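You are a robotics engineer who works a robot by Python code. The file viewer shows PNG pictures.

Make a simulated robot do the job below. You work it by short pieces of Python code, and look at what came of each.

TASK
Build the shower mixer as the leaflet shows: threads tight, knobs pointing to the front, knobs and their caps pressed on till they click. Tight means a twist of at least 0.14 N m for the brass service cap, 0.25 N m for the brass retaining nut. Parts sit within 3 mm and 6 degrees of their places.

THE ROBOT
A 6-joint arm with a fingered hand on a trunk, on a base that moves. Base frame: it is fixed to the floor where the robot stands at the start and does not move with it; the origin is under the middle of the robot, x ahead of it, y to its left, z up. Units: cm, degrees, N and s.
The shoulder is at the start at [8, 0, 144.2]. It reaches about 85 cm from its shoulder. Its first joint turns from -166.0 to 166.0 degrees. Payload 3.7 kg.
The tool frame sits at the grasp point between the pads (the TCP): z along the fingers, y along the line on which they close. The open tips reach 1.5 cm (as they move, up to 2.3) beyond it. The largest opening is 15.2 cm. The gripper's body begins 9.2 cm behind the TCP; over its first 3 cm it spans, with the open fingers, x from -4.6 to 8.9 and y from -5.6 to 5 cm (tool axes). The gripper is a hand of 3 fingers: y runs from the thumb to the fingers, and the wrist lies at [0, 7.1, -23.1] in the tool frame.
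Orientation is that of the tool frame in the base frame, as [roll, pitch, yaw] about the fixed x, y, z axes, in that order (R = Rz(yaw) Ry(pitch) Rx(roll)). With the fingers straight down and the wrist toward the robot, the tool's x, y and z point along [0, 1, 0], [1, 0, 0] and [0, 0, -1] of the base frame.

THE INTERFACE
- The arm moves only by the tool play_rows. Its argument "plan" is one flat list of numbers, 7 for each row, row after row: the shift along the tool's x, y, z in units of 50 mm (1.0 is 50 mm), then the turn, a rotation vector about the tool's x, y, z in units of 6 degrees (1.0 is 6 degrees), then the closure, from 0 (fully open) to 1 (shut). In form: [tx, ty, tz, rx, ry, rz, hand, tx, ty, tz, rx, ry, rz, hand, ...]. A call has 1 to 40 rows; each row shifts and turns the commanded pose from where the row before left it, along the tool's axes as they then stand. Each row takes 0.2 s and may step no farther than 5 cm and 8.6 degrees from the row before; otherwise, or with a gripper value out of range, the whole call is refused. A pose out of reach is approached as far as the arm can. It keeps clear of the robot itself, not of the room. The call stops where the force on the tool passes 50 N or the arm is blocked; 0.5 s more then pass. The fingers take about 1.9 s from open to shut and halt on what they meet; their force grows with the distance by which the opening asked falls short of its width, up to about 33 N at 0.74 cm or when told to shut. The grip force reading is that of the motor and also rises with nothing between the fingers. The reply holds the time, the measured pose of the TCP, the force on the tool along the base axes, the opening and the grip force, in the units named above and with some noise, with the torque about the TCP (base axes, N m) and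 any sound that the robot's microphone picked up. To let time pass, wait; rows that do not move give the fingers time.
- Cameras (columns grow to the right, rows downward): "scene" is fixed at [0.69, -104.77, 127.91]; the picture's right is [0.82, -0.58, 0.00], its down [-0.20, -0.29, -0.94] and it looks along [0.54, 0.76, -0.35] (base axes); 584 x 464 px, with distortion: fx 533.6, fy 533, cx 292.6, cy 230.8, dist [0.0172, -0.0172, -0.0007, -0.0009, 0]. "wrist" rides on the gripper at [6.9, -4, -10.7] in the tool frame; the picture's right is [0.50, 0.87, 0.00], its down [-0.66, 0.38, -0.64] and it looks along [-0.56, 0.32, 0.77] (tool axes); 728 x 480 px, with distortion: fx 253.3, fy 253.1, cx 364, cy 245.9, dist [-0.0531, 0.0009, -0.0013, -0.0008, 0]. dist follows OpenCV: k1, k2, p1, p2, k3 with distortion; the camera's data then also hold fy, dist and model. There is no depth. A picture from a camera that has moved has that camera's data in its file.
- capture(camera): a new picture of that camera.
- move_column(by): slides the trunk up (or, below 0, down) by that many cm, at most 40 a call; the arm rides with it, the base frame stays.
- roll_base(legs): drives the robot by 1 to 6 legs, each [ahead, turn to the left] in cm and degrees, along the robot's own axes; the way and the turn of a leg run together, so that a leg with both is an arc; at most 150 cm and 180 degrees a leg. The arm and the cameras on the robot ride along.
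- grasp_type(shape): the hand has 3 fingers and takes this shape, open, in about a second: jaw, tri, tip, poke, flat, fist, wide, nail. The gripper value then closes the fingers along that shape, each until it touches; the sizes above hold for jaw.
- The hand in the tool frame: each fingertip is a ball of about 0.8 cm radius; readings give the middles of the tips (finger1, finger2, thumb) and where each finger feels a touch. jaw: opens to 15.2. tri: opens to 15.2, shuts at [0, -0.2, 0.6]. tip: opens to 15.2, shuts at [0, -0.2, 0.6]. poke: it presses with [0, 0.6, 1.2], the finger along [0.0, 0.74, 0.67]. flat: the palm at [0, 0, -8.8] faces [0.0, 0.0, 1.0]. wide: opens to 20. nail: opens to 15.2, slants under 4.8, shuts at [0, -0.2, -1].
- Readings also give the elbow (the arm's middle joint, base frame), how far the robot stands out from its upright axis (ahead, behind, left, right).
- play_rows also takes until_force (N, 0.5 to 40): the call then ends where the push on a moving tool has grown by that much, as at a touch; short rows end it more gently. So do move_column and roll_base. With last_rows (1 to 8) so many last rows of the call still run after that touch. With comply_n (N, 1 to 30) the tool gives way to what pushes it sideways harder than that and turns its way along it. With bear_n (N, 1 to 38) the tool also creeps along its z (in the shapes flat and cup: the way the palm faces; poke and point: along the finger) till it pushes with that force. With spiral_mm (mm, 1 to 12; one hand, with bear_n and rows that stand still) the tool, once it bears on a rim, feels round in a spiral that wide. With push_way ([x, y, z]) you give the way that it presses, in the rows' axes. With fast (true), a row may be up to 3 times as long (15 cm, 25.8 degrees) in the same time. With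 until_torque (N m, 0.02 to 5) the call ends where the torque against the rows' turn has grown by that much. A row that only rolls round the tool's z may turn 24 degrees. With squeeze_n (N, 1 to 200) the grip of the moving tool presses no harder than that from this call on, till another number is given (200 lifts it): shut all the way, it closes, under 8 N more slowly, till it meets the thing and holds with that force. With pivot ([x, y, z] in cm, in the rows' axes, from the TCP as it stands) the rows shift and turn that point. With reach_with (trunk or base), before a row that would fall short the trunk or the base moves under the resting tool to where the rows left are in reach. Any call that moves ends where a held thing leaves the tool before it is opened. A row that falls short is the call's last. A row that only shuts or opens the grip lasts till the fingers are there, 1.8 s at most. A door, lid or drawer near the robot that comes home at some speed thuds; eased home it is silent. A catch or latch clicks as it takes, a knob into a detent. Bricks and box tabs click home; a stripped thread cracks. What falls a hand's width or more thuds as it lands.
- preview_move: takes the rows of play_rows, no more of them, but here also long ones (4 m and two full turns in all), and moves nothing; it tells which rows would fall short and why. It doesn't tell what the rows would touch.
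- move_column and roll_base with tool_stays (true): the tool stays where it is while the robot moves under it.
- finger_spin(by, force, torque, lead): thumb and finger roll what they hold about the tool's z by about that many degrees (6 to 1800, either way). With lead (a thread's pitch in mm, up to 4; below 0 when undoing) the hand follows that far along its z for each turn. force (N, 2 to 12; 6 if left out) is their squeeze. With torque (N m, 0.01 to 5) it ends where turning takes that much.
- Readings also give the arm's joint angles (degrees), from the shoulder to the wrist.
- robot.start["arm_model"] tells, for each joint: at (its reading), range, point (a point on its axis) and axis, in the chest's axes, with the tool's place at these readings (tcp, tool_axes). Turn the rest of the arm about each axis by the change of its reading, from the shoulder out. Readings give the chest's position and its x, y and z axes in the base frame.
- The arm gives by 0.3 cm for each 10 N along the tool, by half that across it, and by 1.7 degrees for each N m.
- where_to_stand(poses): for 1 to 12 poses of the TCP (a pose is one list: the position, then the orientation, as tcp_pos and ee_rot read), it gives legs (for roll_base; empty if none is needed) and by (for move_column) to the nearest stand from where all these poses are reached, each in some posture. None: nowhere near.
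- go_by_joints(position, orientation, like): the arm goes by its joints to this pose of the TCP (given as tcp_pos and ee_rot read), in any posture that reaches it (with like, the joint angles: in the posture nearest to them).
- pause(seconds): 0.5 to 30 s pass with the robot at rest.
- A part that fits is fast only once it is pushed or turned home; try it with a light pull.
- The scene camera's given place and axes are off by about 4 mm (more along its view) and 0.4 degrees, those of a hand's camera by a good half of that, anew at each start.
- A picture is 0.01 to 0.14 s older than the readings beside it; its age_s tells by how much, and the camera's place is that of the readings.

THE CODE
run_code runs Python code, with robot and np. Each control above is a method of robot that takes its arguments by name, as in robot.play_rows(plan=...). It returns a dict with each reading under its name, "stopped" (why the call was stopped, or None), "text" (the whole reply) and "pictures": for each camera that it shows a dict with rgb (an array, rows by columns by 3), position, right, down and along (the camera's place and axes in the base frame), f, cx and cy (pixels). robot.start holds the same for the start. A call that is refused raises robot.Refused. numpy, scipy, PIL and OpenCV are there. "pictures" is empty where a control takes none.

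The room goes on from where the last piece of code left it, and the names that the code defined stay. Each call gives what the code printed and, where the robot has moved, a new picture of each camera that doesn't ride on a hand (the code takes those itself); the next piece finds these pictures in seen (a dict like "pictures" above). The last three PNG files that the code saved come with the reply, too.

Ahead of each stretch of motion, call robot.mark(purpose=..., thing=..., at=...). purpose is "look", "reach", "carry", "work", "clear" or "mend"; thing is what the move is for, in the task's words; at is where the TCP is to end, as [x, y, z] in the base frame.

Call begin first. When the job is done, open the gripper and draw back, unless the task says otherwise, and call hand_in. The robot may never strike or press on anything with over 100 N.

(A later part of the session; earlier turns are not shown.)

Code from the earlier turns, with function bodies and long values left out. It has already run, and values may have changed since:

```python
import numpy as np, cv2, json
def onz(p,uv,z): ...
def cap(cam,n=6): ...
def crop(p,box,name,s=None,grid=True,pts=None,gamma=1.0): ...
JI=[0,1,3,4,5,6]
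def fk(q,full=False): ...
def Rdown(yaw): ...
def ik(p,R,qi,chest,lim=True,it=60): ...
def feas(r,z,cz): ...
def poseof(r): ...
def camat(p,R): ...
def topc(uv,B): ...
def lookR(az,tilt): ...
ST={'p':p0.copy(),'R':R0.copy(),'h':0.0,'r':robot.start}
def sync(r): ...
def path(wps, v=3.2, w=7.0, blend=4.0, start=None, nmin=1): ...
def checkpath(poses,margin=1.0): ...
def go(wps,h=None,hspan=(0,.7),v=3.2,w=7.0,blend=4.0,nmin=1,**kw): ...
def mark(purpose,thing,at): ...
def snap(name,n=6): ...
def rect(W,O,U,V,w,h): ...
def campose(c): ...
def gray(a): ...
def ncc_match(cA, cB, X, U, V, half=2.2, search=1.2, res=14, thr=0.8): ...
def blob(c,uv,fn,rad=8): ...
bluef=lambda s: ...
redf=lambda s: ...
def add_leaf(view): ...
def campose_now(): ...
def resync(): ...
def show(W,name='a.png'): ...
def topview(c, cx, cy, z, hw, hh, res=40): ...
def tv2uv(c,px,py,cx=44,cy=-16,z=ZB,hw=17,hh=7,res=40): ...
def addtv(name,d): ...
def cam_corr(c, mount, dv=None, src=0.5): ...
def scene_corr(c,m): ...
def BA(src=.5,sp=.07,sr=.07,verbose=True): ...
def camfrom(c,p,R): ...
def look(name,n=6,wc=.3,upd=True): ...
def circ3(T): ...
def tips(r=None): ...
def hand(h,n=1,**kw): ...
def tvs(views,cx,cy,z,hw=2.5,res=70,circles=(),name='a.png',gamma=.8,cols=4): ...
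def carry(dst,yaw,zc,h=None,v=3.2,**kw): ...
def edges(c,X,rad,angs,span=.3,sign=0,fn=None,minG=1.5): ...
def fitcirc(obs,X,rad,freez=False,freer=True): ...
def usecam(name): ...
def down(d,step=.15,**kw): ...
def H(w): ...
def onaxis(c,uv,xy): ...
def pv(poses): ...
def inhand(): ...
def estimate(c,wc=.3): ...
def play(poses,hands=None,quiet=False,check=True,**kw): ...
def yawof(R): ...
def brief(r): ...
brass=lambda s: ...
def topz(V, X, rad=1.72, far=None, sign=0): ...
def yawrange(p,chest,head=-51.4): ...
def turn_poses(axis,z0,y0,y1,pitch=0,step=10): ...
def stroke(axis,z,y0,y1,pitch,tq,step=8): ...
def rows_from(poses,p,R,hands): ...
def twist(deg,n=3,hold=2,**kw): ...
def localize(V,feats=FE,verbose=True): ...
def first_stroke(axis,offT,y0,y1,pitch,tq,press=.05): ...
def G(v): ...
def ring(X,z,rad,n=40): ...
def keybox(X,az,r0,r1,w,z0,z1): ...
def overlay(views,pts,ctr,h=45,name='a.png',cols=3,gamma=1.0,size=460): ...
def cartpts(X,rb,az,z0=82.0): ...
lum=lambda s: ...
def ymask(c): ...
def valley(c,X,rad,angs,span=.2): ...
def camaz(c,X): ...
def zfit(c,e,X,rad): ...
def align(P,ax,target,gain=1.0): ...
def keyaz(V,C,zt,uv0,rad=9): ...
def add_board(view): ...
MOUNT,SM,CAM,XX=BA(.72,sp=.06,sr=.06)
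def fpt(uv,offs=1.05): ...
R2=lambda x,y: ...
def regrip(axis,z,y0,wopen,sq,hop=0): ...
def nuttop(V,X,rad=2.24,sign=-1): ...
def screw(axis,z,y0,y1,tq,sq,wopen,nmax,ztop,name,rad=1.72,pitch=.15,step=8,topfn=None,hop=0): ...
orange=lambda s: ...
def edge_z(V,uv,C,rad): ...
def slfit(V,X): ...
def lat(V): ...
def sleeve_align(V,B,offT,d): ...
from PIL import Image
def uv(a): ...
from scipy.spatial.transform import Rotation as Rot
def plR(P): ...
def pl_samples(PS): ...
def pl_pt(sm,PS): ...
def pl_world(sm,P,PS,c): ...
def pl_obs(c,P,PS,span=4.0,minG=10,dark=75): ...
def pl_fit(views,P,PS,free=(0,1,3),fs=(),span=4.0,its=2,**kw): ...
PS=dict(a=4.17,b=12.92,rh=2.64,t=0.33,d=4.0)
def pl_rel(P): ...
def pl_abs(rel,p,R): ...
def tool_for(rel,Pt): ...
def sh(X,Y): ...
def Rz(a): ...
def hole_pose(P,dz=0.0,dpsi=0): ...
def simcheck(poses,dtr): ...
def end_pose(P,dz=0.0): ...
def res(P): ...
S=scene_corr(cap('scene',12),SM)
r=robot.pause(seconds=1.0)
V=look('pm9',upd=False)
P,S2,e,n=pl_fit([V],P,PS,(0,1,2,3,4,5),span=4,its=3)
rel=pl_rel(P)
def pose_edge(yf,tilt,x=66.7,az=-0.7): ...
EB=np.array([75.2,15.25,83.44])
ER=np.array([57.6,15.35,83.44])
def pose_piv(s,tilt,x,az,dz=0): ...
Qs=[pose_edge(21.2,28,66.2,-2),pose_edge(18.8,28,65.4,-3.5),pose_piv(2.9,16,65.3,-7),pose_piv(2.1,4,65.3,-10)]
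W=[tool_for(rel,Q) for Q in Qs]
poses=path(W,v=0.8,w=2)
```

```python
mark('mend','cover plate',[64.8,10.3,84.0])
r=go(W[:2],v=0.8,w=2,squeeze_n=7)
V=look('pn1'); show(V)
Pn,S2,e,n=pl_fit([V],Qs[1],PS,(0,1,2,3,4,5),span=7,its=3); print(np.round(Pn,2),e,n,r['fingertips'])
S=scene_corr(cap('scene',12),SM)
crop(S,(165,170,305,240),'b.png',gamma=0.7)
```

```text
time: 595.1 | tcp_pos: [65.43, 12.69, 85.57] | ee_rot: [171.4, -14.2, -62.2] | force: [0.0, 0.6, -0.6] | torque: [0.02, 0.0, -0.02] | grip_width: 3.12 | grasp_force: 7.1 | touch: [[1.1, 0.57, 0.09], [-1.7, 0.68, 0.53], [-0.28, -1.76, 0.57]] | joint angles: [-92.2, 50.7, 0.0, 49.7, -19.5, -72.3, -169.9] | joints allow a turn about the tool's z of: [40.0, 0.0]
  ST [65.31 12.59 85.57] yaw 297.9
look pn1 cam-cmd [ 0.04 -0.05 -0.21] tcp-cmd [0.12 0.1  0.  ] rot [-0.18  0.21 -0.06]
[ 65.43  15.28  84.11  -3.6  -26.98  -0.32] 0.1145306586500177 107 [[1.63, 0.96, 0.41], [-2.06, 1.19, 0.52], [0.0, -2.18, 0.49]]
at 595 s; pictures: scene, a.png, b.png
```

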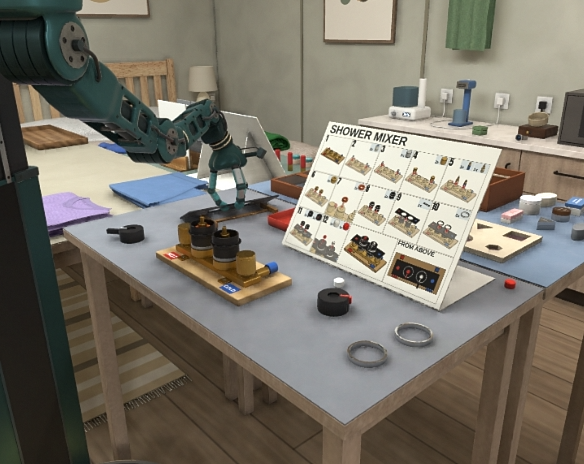

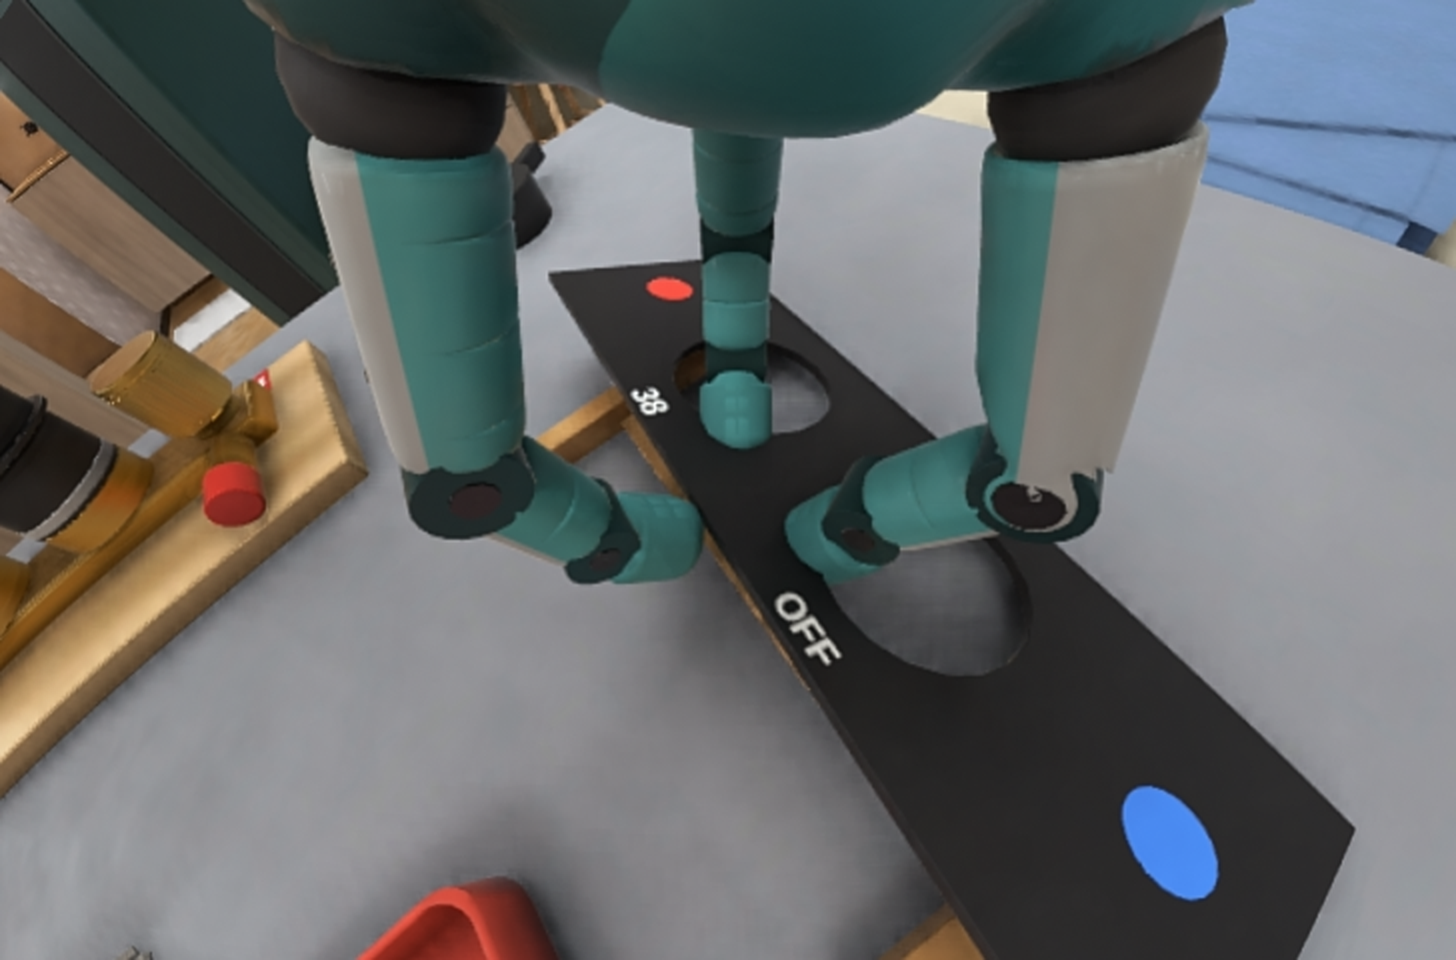

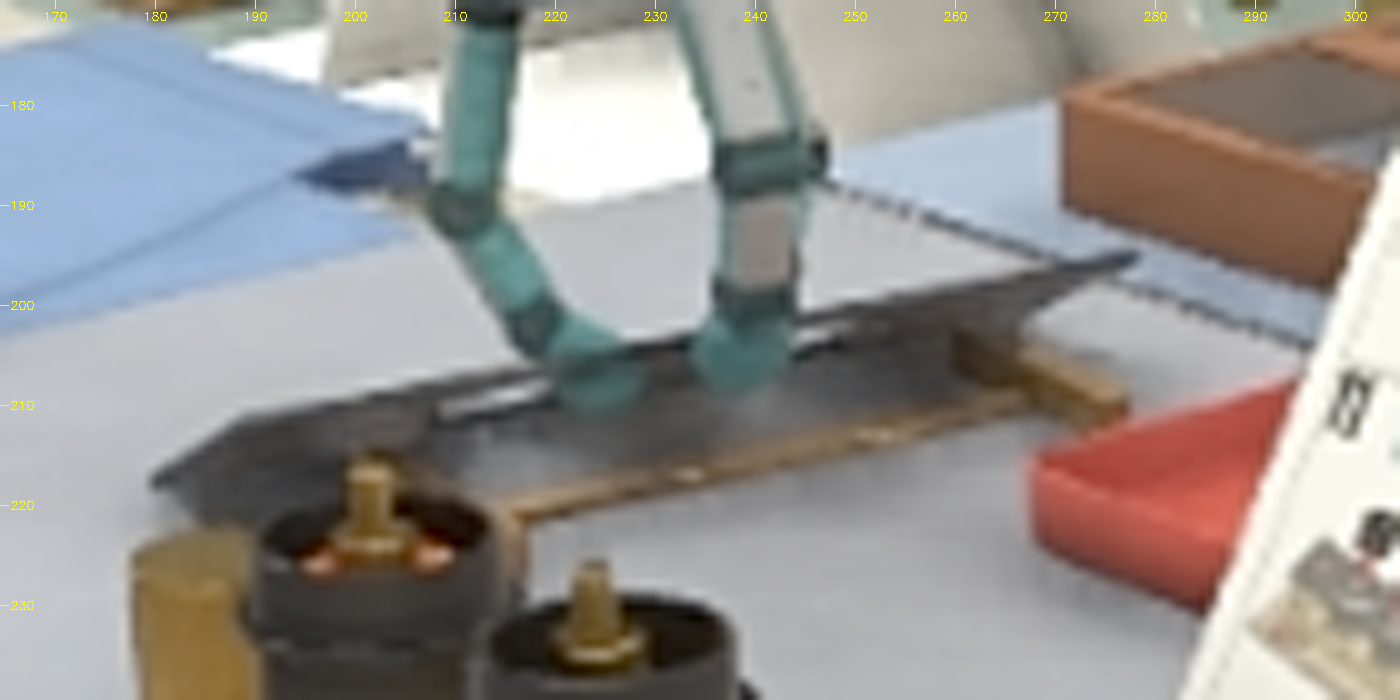

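```python
rel=pl_rel(Pn)
Qs=[pose_piv(2.9,15,65.3,-7,0.15),pose_piv(1.8,4,65.3,-10,0.25),np.array([65.3,12.3,83.92,-11,-1,0]),np.array([65.3,12.1,83.78,-11,0,0])]
W=[tool_for(rel,Q) for Q in Qs]
for Q,(p,Rr) in zip(Qs,W):
    Rm=plR(Q); print(np.round(Q,2),np.round(p,2),round(yawof(Rr),1),'ends in plate frame',np.round(Rm.T@(EB-Q[:3]),2),np.round(Rm.T@(ER-Q[:3]),2))
poses=path(W,v=0.6,w=2.5,blend=1.0); print(len(poses),checkpath(poses))
if pv(poses):
    r=play(poses)
    V=look('pn2'); show(V)
    Pn,S2,e,n=pl_fit([V],Qs[-1],PS,(0,1,2,3,4,5),span=7,its=3); print(np.round(Pn,2),e,n,r['fingertips'])
    S=scene_corr(cap('scene',12),SM)
    crop(S,(165,170,305,240),'b.png',gamma=0.7)
```

```text
[ 65.3   15.32  84.24  -7.   -15.     0.  ] [65.04 12.41 85.  ] 293.6 ends in plate frame [ 9.83  1.31 -0.47] [-7.65 -0.67 -1.  ]
[ 65.3   14.62  84.18 -10.    -4.     0.  ] [64.87 11.64 84.38] 290.7 ends in plate frame [ 9.64  2.39 -0.58] [-7.71 -0.56 -0.79]
[ 65.3   12.3   83.92 -11.    -1.     0.  ] [64.82  9.32 83.95] 289.9 ends in plate frame [ 9.16  4.79 -0.4 ] [-8.14  1.53 -0.45]
[ 65.3   12.1   83.78 -11.     0.     0.  ] [64.82  9.12 83.76] 290.0 ends in plate frame [ 9.12  4.98 -0.34] [-8.18  1.72 -0.34]
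16 (np.float64(1.9), (0, array([ -92.,   49.,   52.,  -19.,  -73., -170.])))
preview: every row is in reach
time: 598.8 | tcp_pos: [64.68, 9.04, 83.96] | ee_rot: [-174.9, 8.9, -70.1] | force: [0.3, 0.2, 0.2] | torque: [-0.02, 0.0, 0.03] | grip_width: 3.11 | grasp_force: 7.0 | touch: [[1.01, 0.61, 0.08], [-1.68, 0.63, 0.54], [-0.33, -1.71, 0.52]] | joint angles: [-81.1, 30.2, 0.0, 83.5, -0.6, -67.9, -166.7] | joints allow a turn about the tool's z of: [130.0, 0.0]
  ST [64.82  9.12 83.76] yaw 290.0
look pn2 cam-cmd [-0.06  0.   -0.02] tcp-cmd [-0.14 -0.08  0.2 ] rot [-0.13 -0.02 -0.07]
[ 65.24  12.1   83.65 -10.3   -4.87  -0.43] 0.09482635791436671 85 [[1.63, 0.96, 0.41], [-2.06, 1.19, 0.52], [0.0, -2.21, 0.61]]
at 599 s; pictures: scene, a.png, b.png
```

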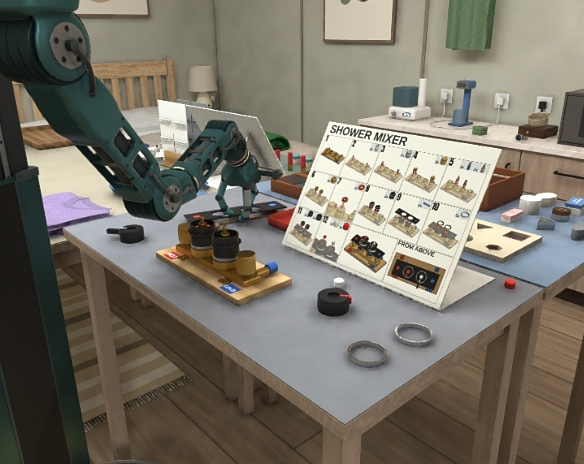

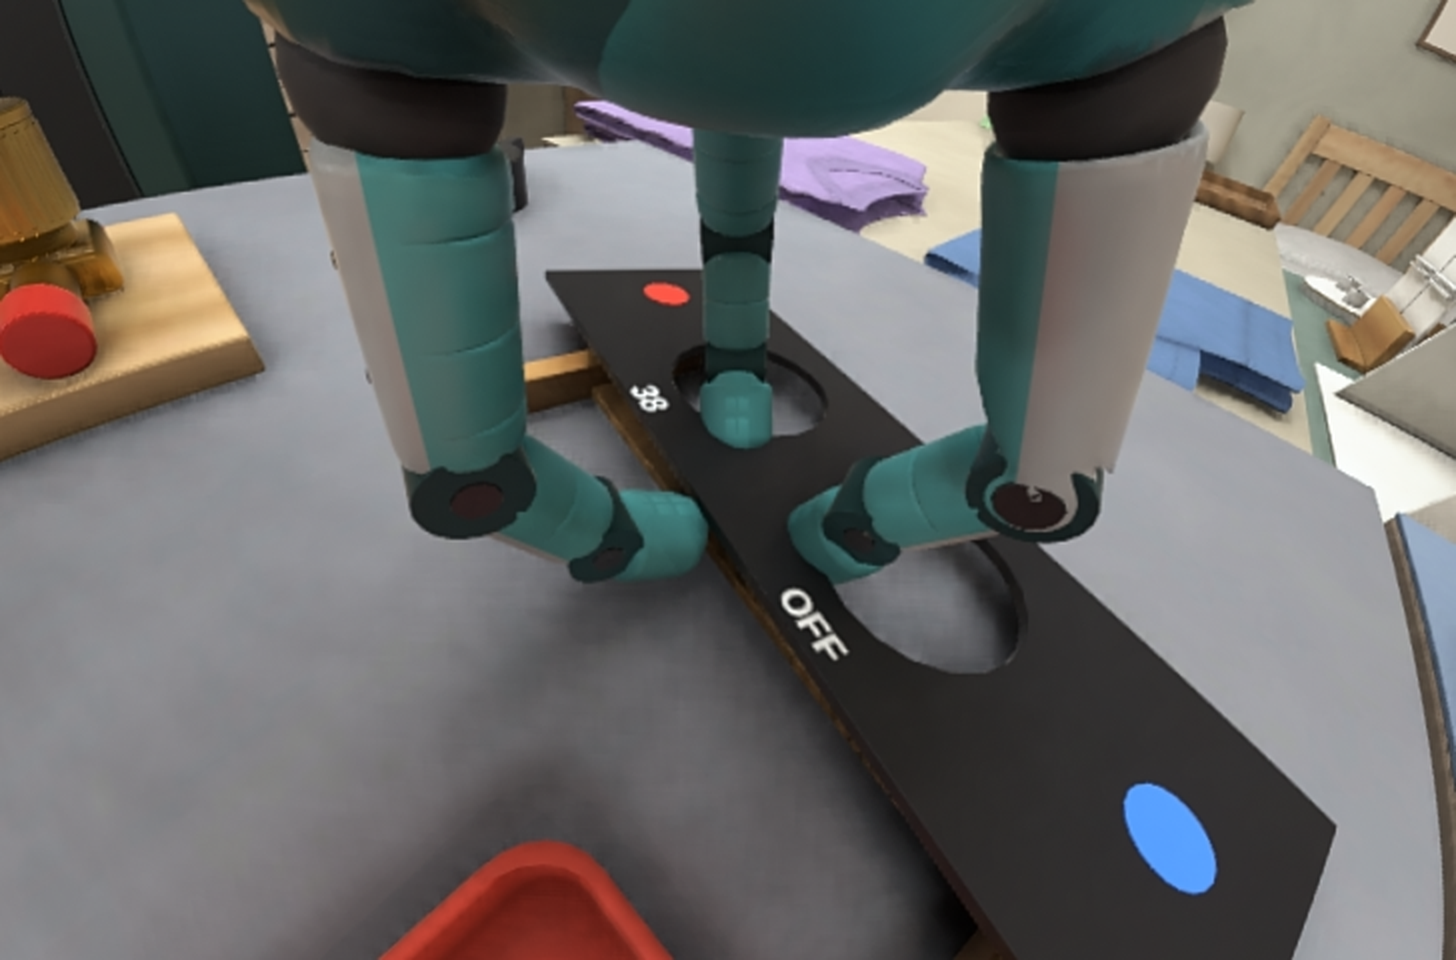

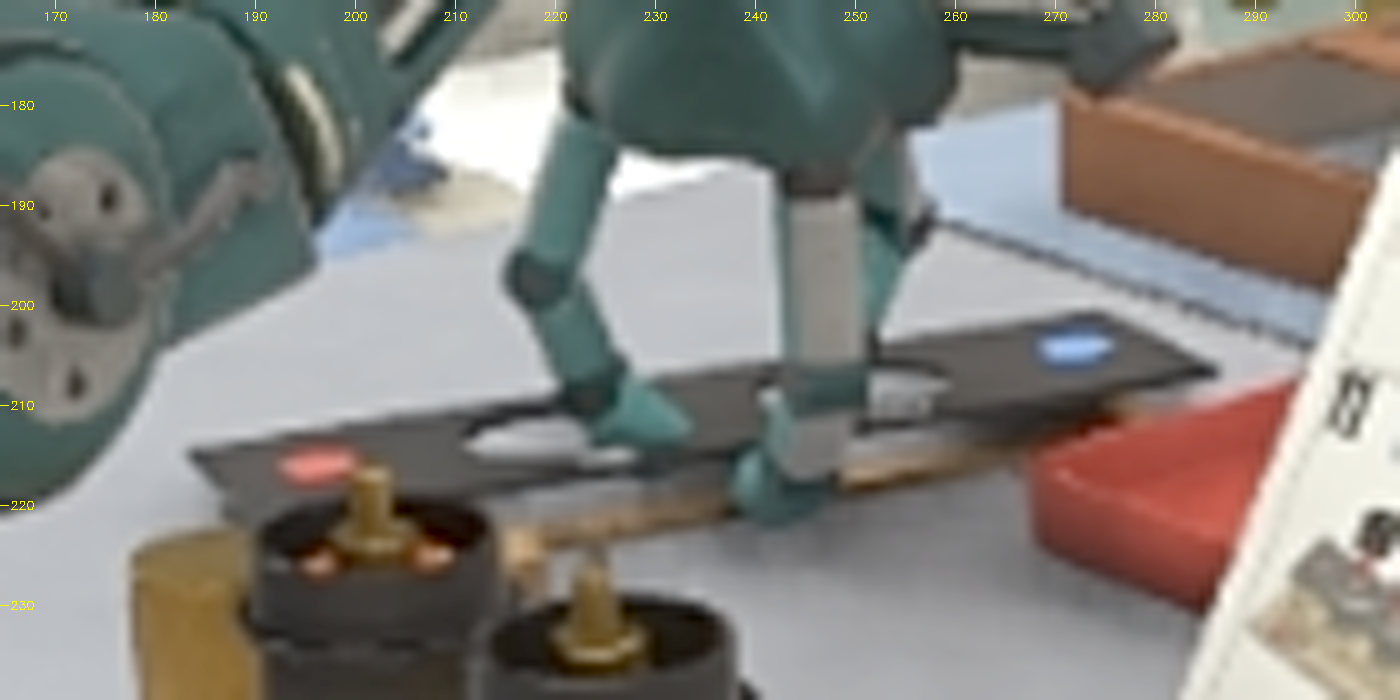

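```python
print(r['elbow'])
V=look('pn3',upd=False)
ims=[topview(V,66,10,z,10,17,res=28) for z in (83.44,82.45)]+[topview(S,66,10,82.45,10,17,res=28)]
M=np.hstack(ims).astype(float); M=(255*(M/255)**0.6).astype(np.uint8); Image.fromarray(M).save('c.png')
print(onz(V,sh(593,392),82.45),onz(V,sh(790,665),82.45),onz(V,sh(985,935),82.45),onz(V,sh(560,378),83.44),onz(V,sh(560,356),83.44))
```

```text
[35.24, -9.62, 98.74]
look pn3 cam-cmd [-0.    0.02 -0.05] tcp-cmd [-0.08 -0.07  0.17] rot [-0.04 -0.01 -0.02]
[57.77  8.93 82.45] [68.56  7.6  82.45] [74.18  6.85 82.45] [57.79  7.78 83.44] [56.69  8.35 83.44]
at 599 s; pictures: c.png
```

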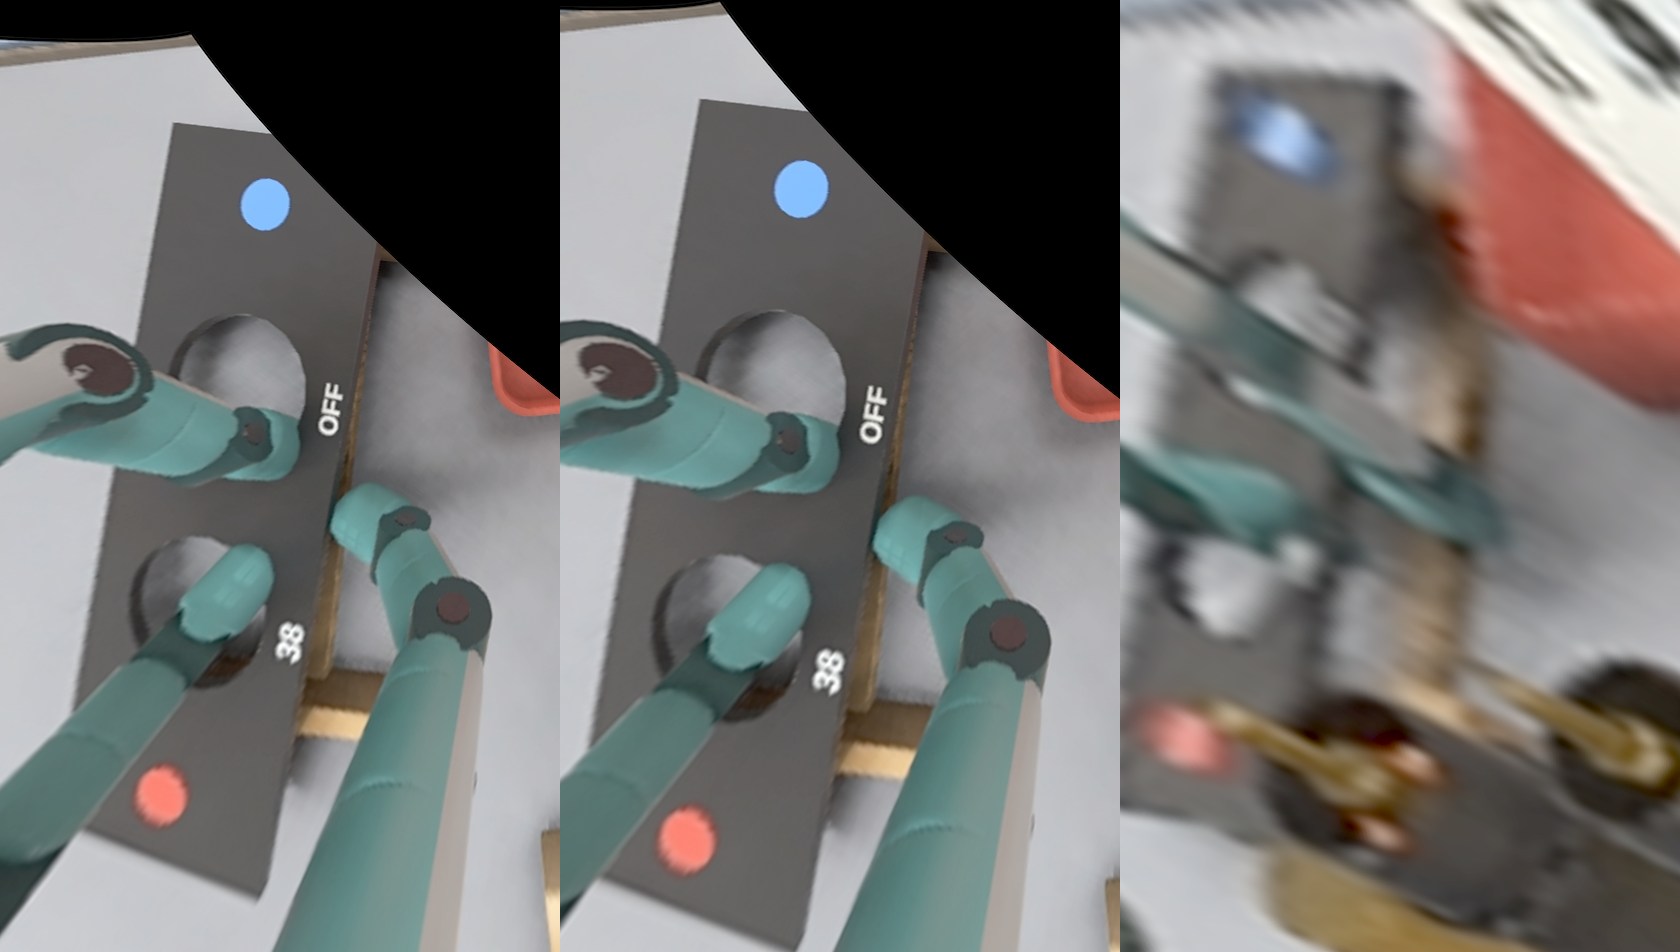

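```python
def solve(p,Rr,dtr=0):
    r=ST['r']; ch=np.array(r['chest position'])+[0,0,dtr]; A=np.array(r['chest axes']).T
    q=np.array(r['joint angles'])[JI]
    q,e=ik(A.T@(np.array(p)-ch),A.T@Rr,q,None,lim=False)
    f=fk(q,full=True); return q,e,[np.round(A@x+ch,1) for x in f[2]]
rel=pl_rel(Pn)
print(solve(ST['p'],ST['R']))
for Q in [np.array([65.24,12.0,83.85,-10.3,2,0]),np.array([64.9,9.6,83.85,-10.3,2,0])]:
    p,Rr=tool_for(rel,Q); print(np.round(p,2),np.round(Rr[:,2],2)); print(solve(p,Rr)); print(solve(p,Rr,8))
    for t in np.array(r['fingertips']): print('  tip',np.round(p+Rr@t,2))
```

```text
Traceback (most recent call last):
  File "code134", line 7, in <module>
    print(solve(ST['p'],ST['R']))
          ~~~~~^^^^^^^^^^^^^^^^^
  File "code134", line 4, in solve
    q,e=ik(A.T@(np.array(p)-ch),A.T@Rr,q,None,lim=False)
        ~~^^^^^^^^^^^^^^^^^^^^^^^^^^^^^^^^^^^^^^^^^^^^^^
  File "code4", line 18, in ik
    q=np.array(qi,float); p=np.array(p,float)-np.array(chest)
                            ~~~~~~~~~~~~~~~~~^~~~~~~~~~~~~~~~
TypeError: unsupported operand type(s) for -: 'float' and 'NoneType'
at 599 s; pictures: none, as the robot has not moved
```

```python
def solve(p,Rr,dtr=0):
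    r=ST['r']; ch=np.array(r['chest position'])+[0,0,dtr]; A=np.array(r['chest axes']).T
    q=np.array(r['joint angles'])[JI]
    q,e=ik(A.T@(np.array(p)-ch),A.T@Rr,q,(0,0,0),lim=False)
    f=fk(q,full=True); return np.round(q),round(float(e),2),np.round([A@x+ch for x in f[2]],1)[2:5].tolist()
print(solve(ST['p'],ST['R']))
for Q in [np.array([65.24,12.0,83.85,-10.3,2,0]),np.array([64.9,9.6,83.85,-10.3,2,0])]:
    p,Rr=tool_for(rel,Q); print(np.round(p,2),np.round(Rr[:,2],2)); print(solve(p,Rr)); print(solve(p,Rr,8))
    for t in np.array(r['fingertips']): print('  tip',np.round(p+Rr@t,2))
```

```text
(array([ -81.,   30.,   84.,   -0.,  -68., -167.]), 0.0, [[35.3, -9.7, 98.5], [43.2, -5.3, 98.7], [57.4, 2.7, 105.8]])
[64.77  9.01 83.63] [ 0.04  0.29 -0.95]
(array([ -78.,   27.,   87.,    6.,  -64., -167.]), 0.0, [[34.4, -11.3, 97.5], [42.5, -7.3, 97.6], [57.1, 0.0, 104.7]])
(array([ -78.,   25.,   72.,    8.,  -48., -170.]), 0.0, [[33.5, -11.7, 104.9], [41.3, -7.9, 102.4], [57.1, 0.0, 104.7]])
  tip [64.44  7.36 82.67]
  tip [62.97 10.65 83.5 ]
  tip [66.87  9.88 83.35]
[64.43  6.61 83.63] [ 0.04  0.29 -0.95]
(array([ -75.,   25.,   90.,    8.,  -66., -170.]), 0.01, [[33.7, -12.5, 96.8], [42.0, -8.9, 97.1], [56.8, -2.4, 104.7]])
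(array([ -75.,   22.,   77.,   10.,  -50., -173.]), 0.0, [[32.6, -13.0, 104.1], [40.7, -9.5, 101.9], [56.8, -2.4, 104.7]])
  tip [64.1   4.96 82.67]
  tip [62.63  8.25 83.5 ]
  tip [66.53  7.48 83.35]
at 599 s; pictures: none, as the robot has not moved
```

```python
mark('mend','cover plate',[63.7,7.6,83.7])
r=robot.move_column(by=7,tool_stays=True); ST['r']=r; print(r['text'][:420])
V=look('pn4')
Pn,S2,e,n=pl_fit([V],Pn,PS,(0,1,2,3,4,5),span=7,its=3); print(np.round(Pn,2),e,n)
rel=pl_rel(Pn)
Qs=[np.array([65.1,12.05,83.74,-10.8,0.5,0]),np.array([64.1,10.65,83.76,-11.5,0.5,0])]
W=[tool_for(rel,Q) for Q in Qs]
for p,Rr in W:
    print(np.round(p,2),solve(p,Rr),[np.round(p+Rr@t,2) for t in np.array(r['fingertips'])])
poses=path(W,v=0.35,w=1.5,blend=0.3); print(len(poses),checkpath(poses)); pv(poses)
```

```text
time: 600.6
tcp_pos: [64.66, 9.02, 83.91]
ee_rot: [-174.5, 9.2, -70.0]
force: [0.2, 0.0, -0.4]
torque: [0.01, -0.02, 0.01]
grip_width: 3.13
grasp_force: 7.2
shape: tip
fingertips: [[1.63, 0.96, 0.41], [-2.06, 1.19, 0.52], [0.0, -2.21, 0.61]]
touch: [[1.03, 0.6, 0.0], [-1.65, 0.5, 0.48], [-0.3, -1.73, 0.61]]
joint angles: [-80.9, 27.8, 0.0, 72.2, -0.4, -53.8, -166.6]
elbow: [34.3, -10.45, 104.97]
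trunk travel left (do
look pn4 cam-cmd [ 0.06 -0.01  0.06] tcp-cmd [-0.1  -0.09  0.12] rot [ 0.23 -0.19  0.  ]
[ 65.26  12.07  83.75 -10.43  -4.13  -0.3 ] 0.11232235338541388 83
[64.59  9.06 83.59] (array([ -79.,   25.,   74.,    4.,  -51., -168.]), 0.0, [[33.6, -11.4, 104.0], [41.4, -7.3, 102.0], [56.9, 0.9, 104.9]]) [array([64.25,  7.38, 82.69]), array([62.8 , 10.71, 83.41]), array([66.7 ,  9.91, 83.28])]
[63.55  7.67 83.61] (array([ -78.,   22.,   79.,    4.,  -53., -168.]), 0.0, [[32.3, -12.3, 103.1], [40.2, -8.3, 101.4], [55.8, -0.4, 104.9]]) [array([63.19,  5.99, 82.71]), array([61.79,  9.34, 83.43]), array([65.67,  8.49, 83.3 ])]
10 (np.float64(4.4), (4, array([ -79.,   25.,   75.,    4.,  -51., -168.])))
preview: every row is in reach
at 601 s; pictures: scene
```

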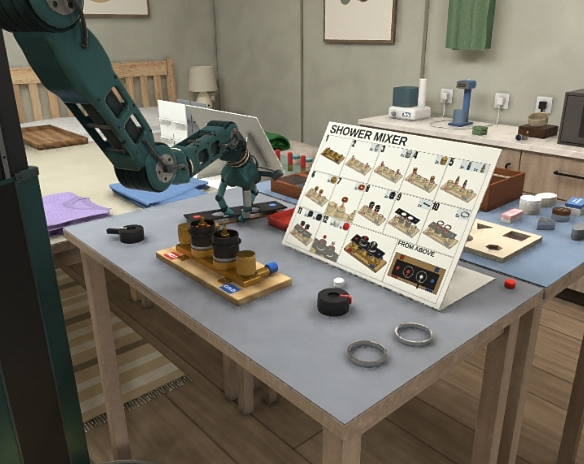

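```python
Qs=[np.array([65.15,12.05,83.79,-10.7,0.5,0]),np.array([64.3,10.65,83.81,-11.2,0.5,0])]
W=[tool_for(rel,Q) for Q in Qs]
r=go(W,v=0.35,w=1.5,blend=0.3)
V=look('pn5'); show(V)
Pn,S2,e,n=pl_fit([V],Qs[-1],PS,(0,1,2,3,4,5),span=7,its=3); print(np.round(Pn,2),e,n,r['fingertips'])
S=scene_corr(cap('scene',12),SM)
crop(S,(165,170,305,240),'b.png',gamma=0.7)
ims=[topview(V,66,10,z,10,17,res=28) for z in (83.44,82.45)]+[topview(S,66,10,82.45,10,17,res=28)]
M=np.hstack(ims).astype(float); M=(255*(M/255)**0.6).astype(np.uint8); Image.fromarray(M).save('c.png')
```

```text
time: 603.1 | tcp_pos: [63.82, 7.72, 83.78] | ee_rot: [-172.6, 13.2, -70.1] | force: [1.3, -0.2, 0.8] | torque: [0.02, -0.03, -0.01] | grip_width: 3.21 | grasp_force: 3.7 | touch: [[1.72, 0.5, 1.45], [-1.76, 0.6, 0.6], [-0.09, -1.78, 0.65]] | joint angles: [-78.2, 23.0, 0.0, 78.5, 4.9, -52.9, -168.5] | joints allow a turn about the tool's z of: [130.0, 0.0]
  ST [63.77  7.67 83.66] yaw 289.6
look pn5 cam-cmd [-0.03  0.12 -0.06] tcp-cmd [0.05 0.05 0.12] rot [-0.02  0.06  0.21]
[ 64.28  10.75  83.7  -11.72  -0.18  -0.18] 0.12676062274058914 85 [[1.67, 0.98, 0.36], [-2.07, 1.28, 0.57], [0.0, -2.21, 0.61]]
at 603 s; pictures: scene, a.png, b.png, c.png
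```

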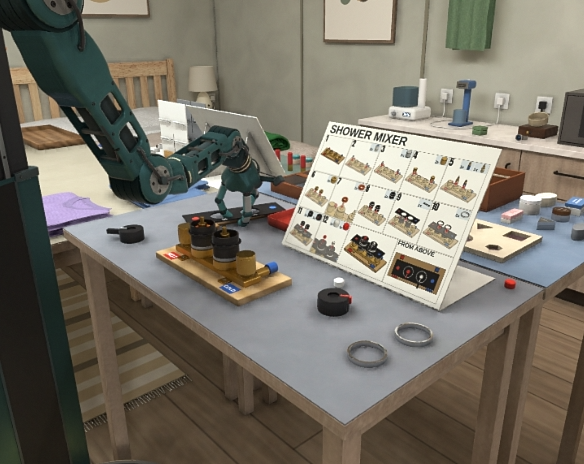

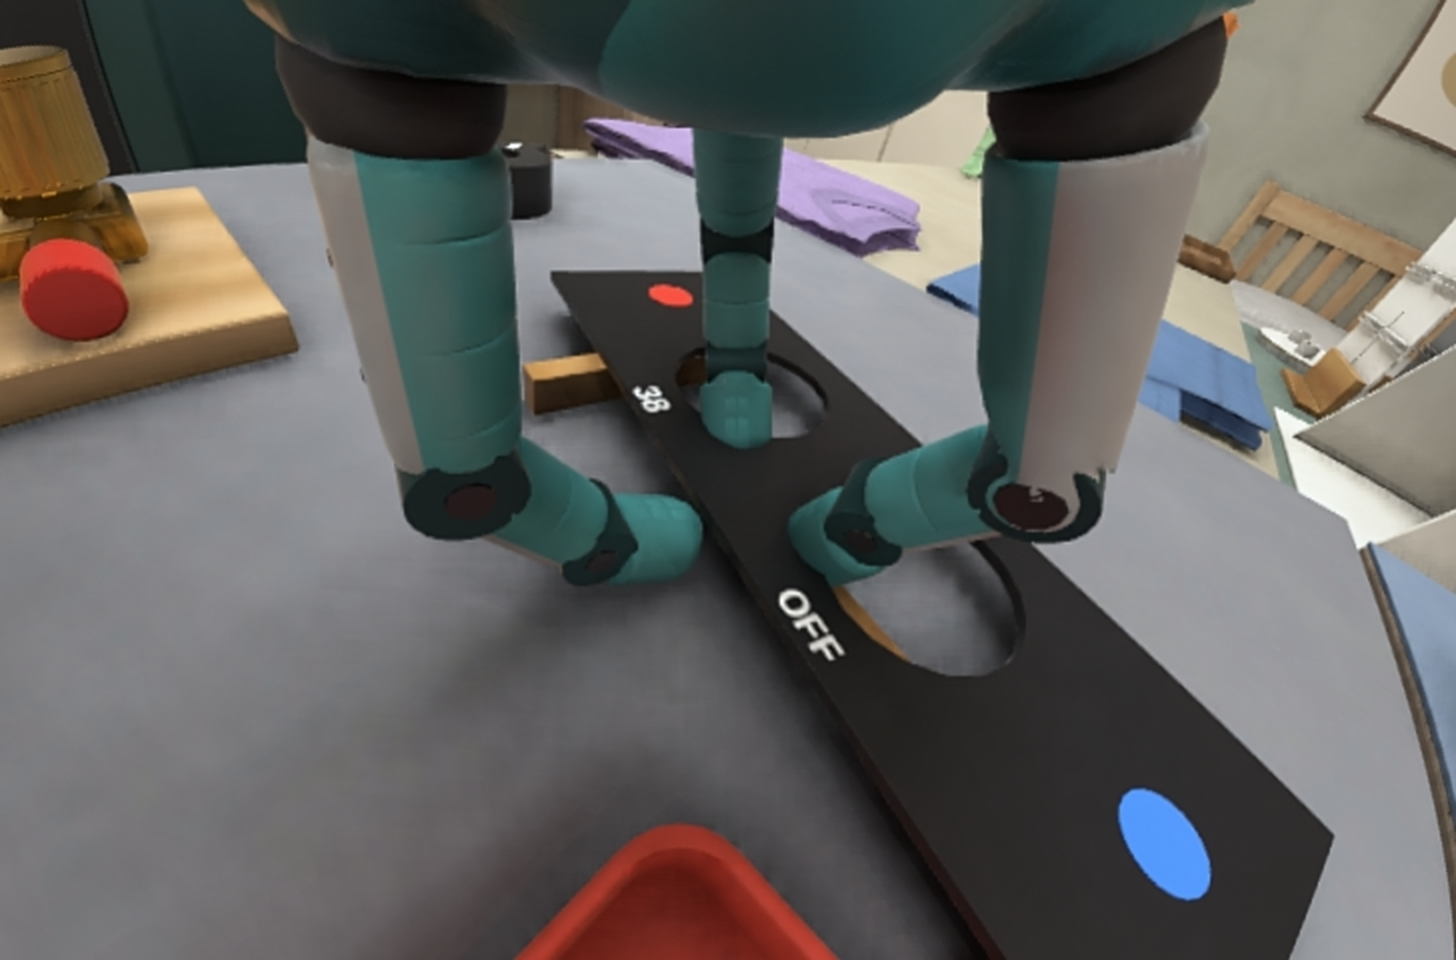

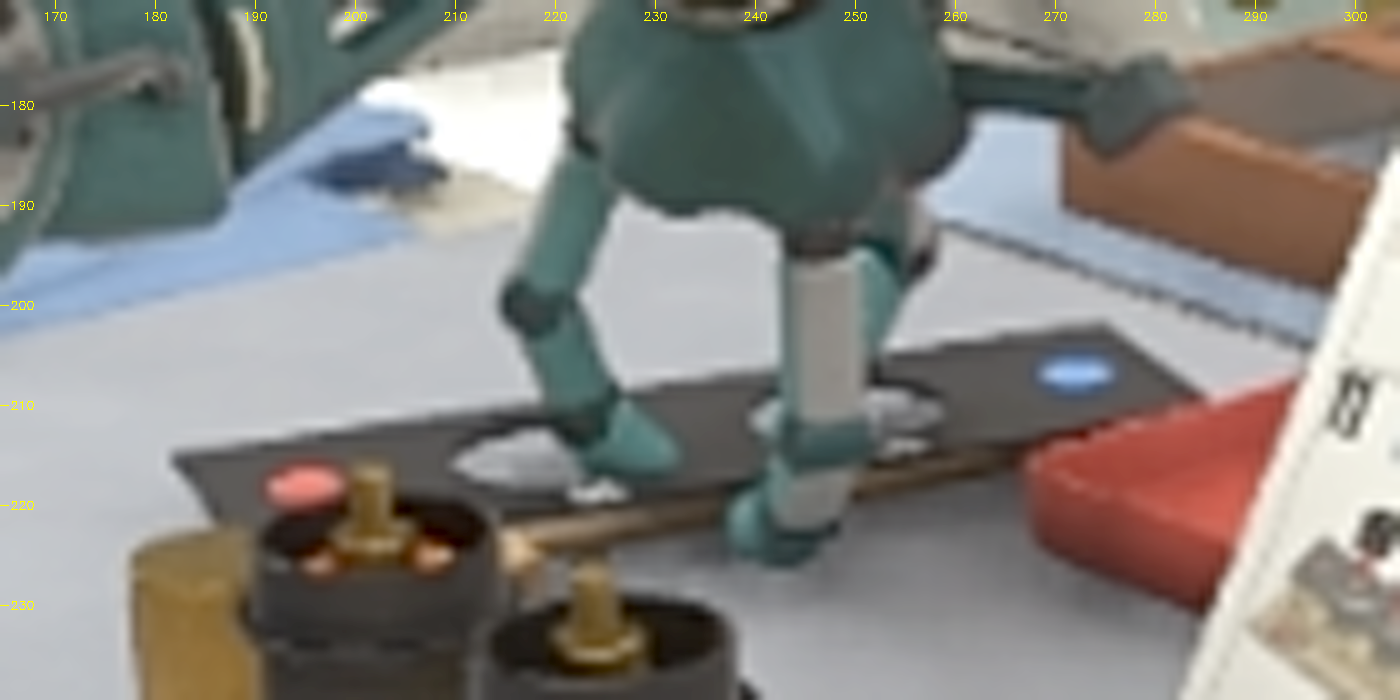

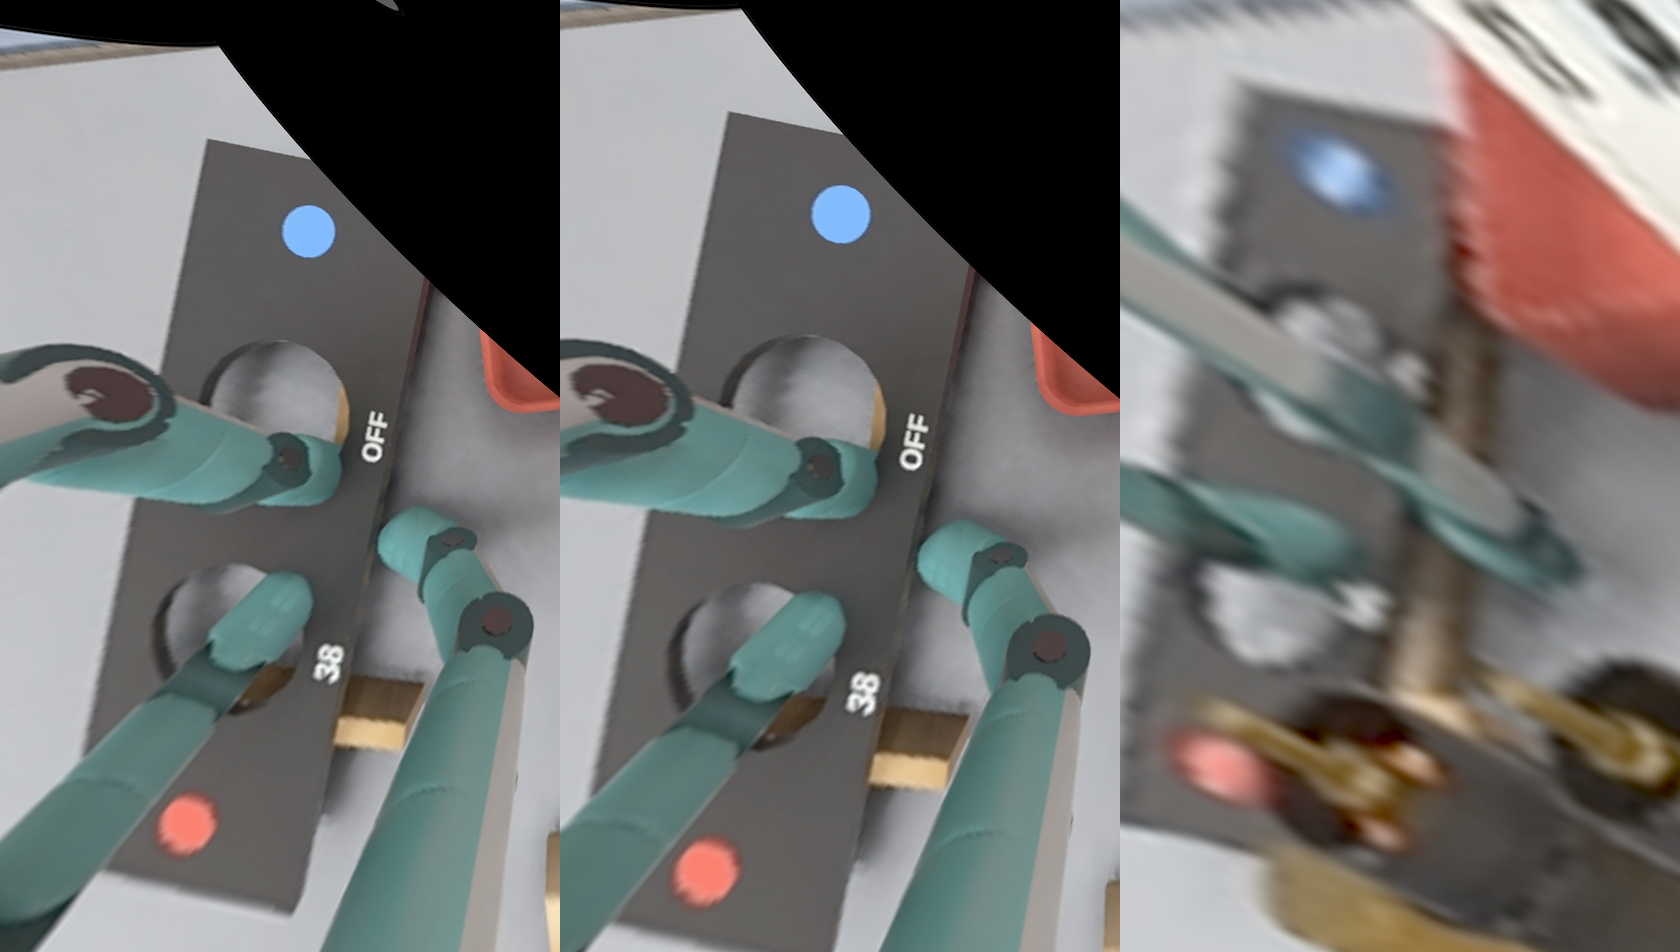

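```python
PP=Pn.copy(); PP[2]=83.75; PP[4:]=0
g=PP[:2]+1.52*uv(PP[3]+90); Rp=Rdown(PP[3]+300); print(g,yawof(Rp))
mark('mend','cover plate',[g[0],g[1],83.6])
r=hand(H(5.0),squeeze_n=7)
p0=ST['p'].copy()
Rmid=Rot.from_matrix(ST['R']); 
from scipy.spatial.transform import Slerp
sl=Slerp([0,1],Rot.from_matrix([ST['R'],Rp]))
W=[(p0+[0.1,0.2,2.5],sl(0.35).as_matrix()),([g[0],g[1],86.2],Rp)]
poses=path(W,v=0.8,w=2.5,blend=1.0); n=len(poses); print(n,checkpath(poses))
hs=[]
for p,_ in poses: hs.append(H(5.0) if p[2]<85.6 and not (hs and hs[-1]<H(5.0)) else max(0,(hs[-1]-0.105)))
print(np.round(hs,2),np.round([p for p,_ in poses],1).tolist())
r=play(poses,hs)
r=hand(0.0) if hs[-1]>0.01 or r['grip_width']<14.9 else r
V=look('pq1'); show(V)
P,S2,e,n=pl_fit([V],PP,PS,(0,1,2,3,4,5),span=5,its=3); print(np.round(P,2),e,n,r['fingertips'])
```

```text
[64.59 12.23] 288.27900284888557
time: 604.6 | tcp_pos: [63.83, 7.94, 84.22] | ee_rot: [-172.4, 13.3, -70.1] | force: [0.5, 3.0, 5.5] | mean force: [0.15, 0.87, 2.25] | torque: [-0.15, 0.04, -0.01] | grip_width: 5.18 | grasp_force: 0.1 | touch: [[2.66, 1.41, 1.34], -, -] | joint angles: [-78.3, 23.3, 0.0, 78.7, 4.8, -53.2, -168.4] | joints allow a turn about the tool's z of: [130.0, 0.0]
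  ST [63.76  7.74 83.65] yaw 289.8
10 (np.float64(3.7), (0, array([ -78.,   23.,   78.,    4.,  -53., -168.])))
[0.67 0.67 0.67 0.57 0.46 0.36 0.25 0.15 0.04 0.  ] [[63.8, 7.8, 83.9], [63.8, 7.8, 84.5], [63.8, 7.9, 85.4], [63.9, 8.2, 86.1], [64.0, 9.0, 86.2], [64.2, 9.8, 86.2], [64.3, 10.6, 86.2], [64.5, 11.4, 86.2], [64.6, 12.0, 86.2], [64.6, 12.2, 86.2]]
time: 607.1 | tcp_pos: [64.71, 12.24, 86.24] | ee_rot: [179.8, -0.4, -71.9] | force: [0.4, 0.2, 0.3] | torque: [-0.04, 0.01, 0.03] | grip_width: 11.99 | grasp_force: 0.1 | joint angles: [-88.2, 37.7, 0.0, 61.7, -13.6, -61.8, -159.3] | joints allow a turn about the tool's z of: [60.0, -10.0]
  ST [64.59 12.23 86.2 ] yaw 288.3
time: 607.6 | tcp_pos: [64.73, 12.24, 86.26] | ee_rot: [179.9, -0.3, -71.9] | force: [0.3, -0.4, 0.5] | mean force: [-0.21, -0.02, 0.02] | torque: [-0.03, 0.01, -0.03] | grip_width: 15.2 | grasp_force: 0.0 | joint angles: [-88.2, 37.7, 0.0, 61.8, -13.5, -61.8, -159.3] | joints allow a turn about the tool's z of: [60.0, -10.0]
  ST [64.59 12.23 86.2 ] yaw 288.3
look pq1 cam-cmd [-0.06  0.02 -0.08] tcp-cmd [0.14 0.01 0.06] rot [-0.17  0.07 -0.08]
[ 64.25  10.8   83.7  -11.65   0.03  -0.04] 0.14004487571975488 126 [[7.3, 4.23, 0.62], [-7.41, 4.23, 0.6], [0.1, -8.47, 0.68]]
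at 608 s; pictures: scene, a.png
```

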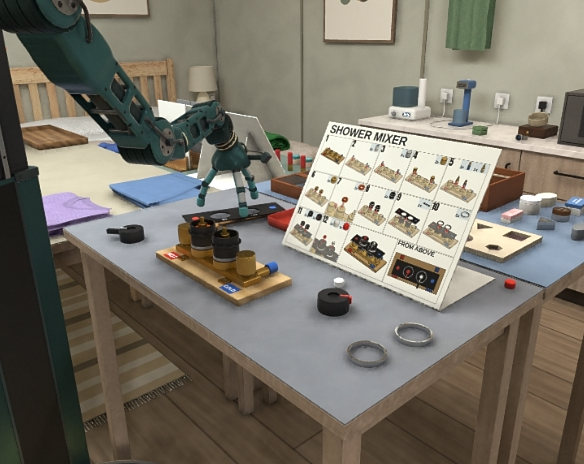

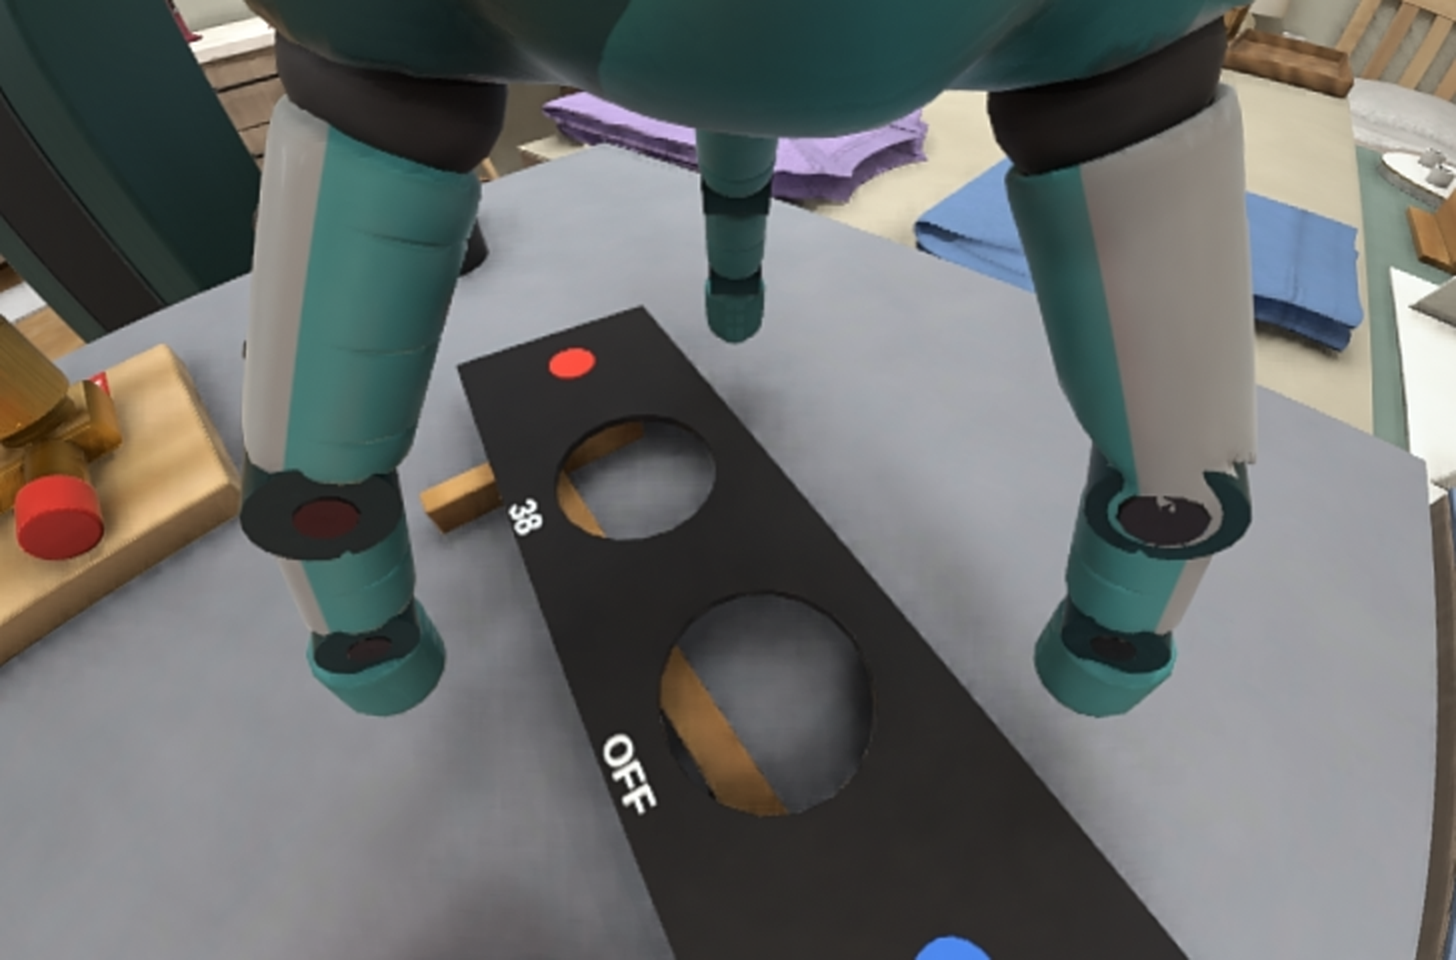

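```python
PP=P.copy(); PP[4:]=0
g=PP[:2]+1.55*uv(PP[3]+90); Rp=Rdown(PP[3]+300)
mark('mend','cover plate',[g[0],g[1],83.55])
r=go([([g[0],g[1],83.58],Rp)],v=0.7,h=0.0,until_force=3)
V=look('pq2')
P,S2,e,n=pl_fit([V],PP,PS,(0,1,2,3,4,5),span=5,its=3); print(np.round(P,2),e,n)
rel=pl_rel(P); print(rel[0])
for t in np.array(r['fingertips']): print(t,np.round(rel[1].T@(t-rel[0]),2))
```

```text
time: 609.3 | tcp_pos: [64.64, 12.45, 83.67] | ee_rot: [-179.7, 0.0, -71.9] | force: [-0.1, 0.3, 0.3] | torque: [-0.01, -0.01, -0.01] | grip_width: 15.2 | grasp_force: 0.0 | joint angles: [-88.2, 37.6, 0.0, 56.4, -14.3, -56.1, -157.6] | joints allow a turn about the tool's z of: [50.0, -10.0]
  ST [64.56 12.32 83.58] yaw 288.4
look pq2 cam-cmd [0.01 0.02 0.04] tcp-cmd [0.08 0.13 0.09] rot [ 0.06 -0.14 -0.09]
[ 64.26  10.81  83.71 -11.58  -0.    -0.06] 0.12933481525948654 103
[ 1.36  0.8  -0.1 ]
[7.3  4.23 0.62] [-0.02 -6.86 -0.73]
[-7.41  4.23  0.6 ] [-7.34  5.9  -0.7 ]
[ 0.1  -8.47  0.68] [ 7.41  5.71 -0.76]
at 609 s; pictures: scene
```

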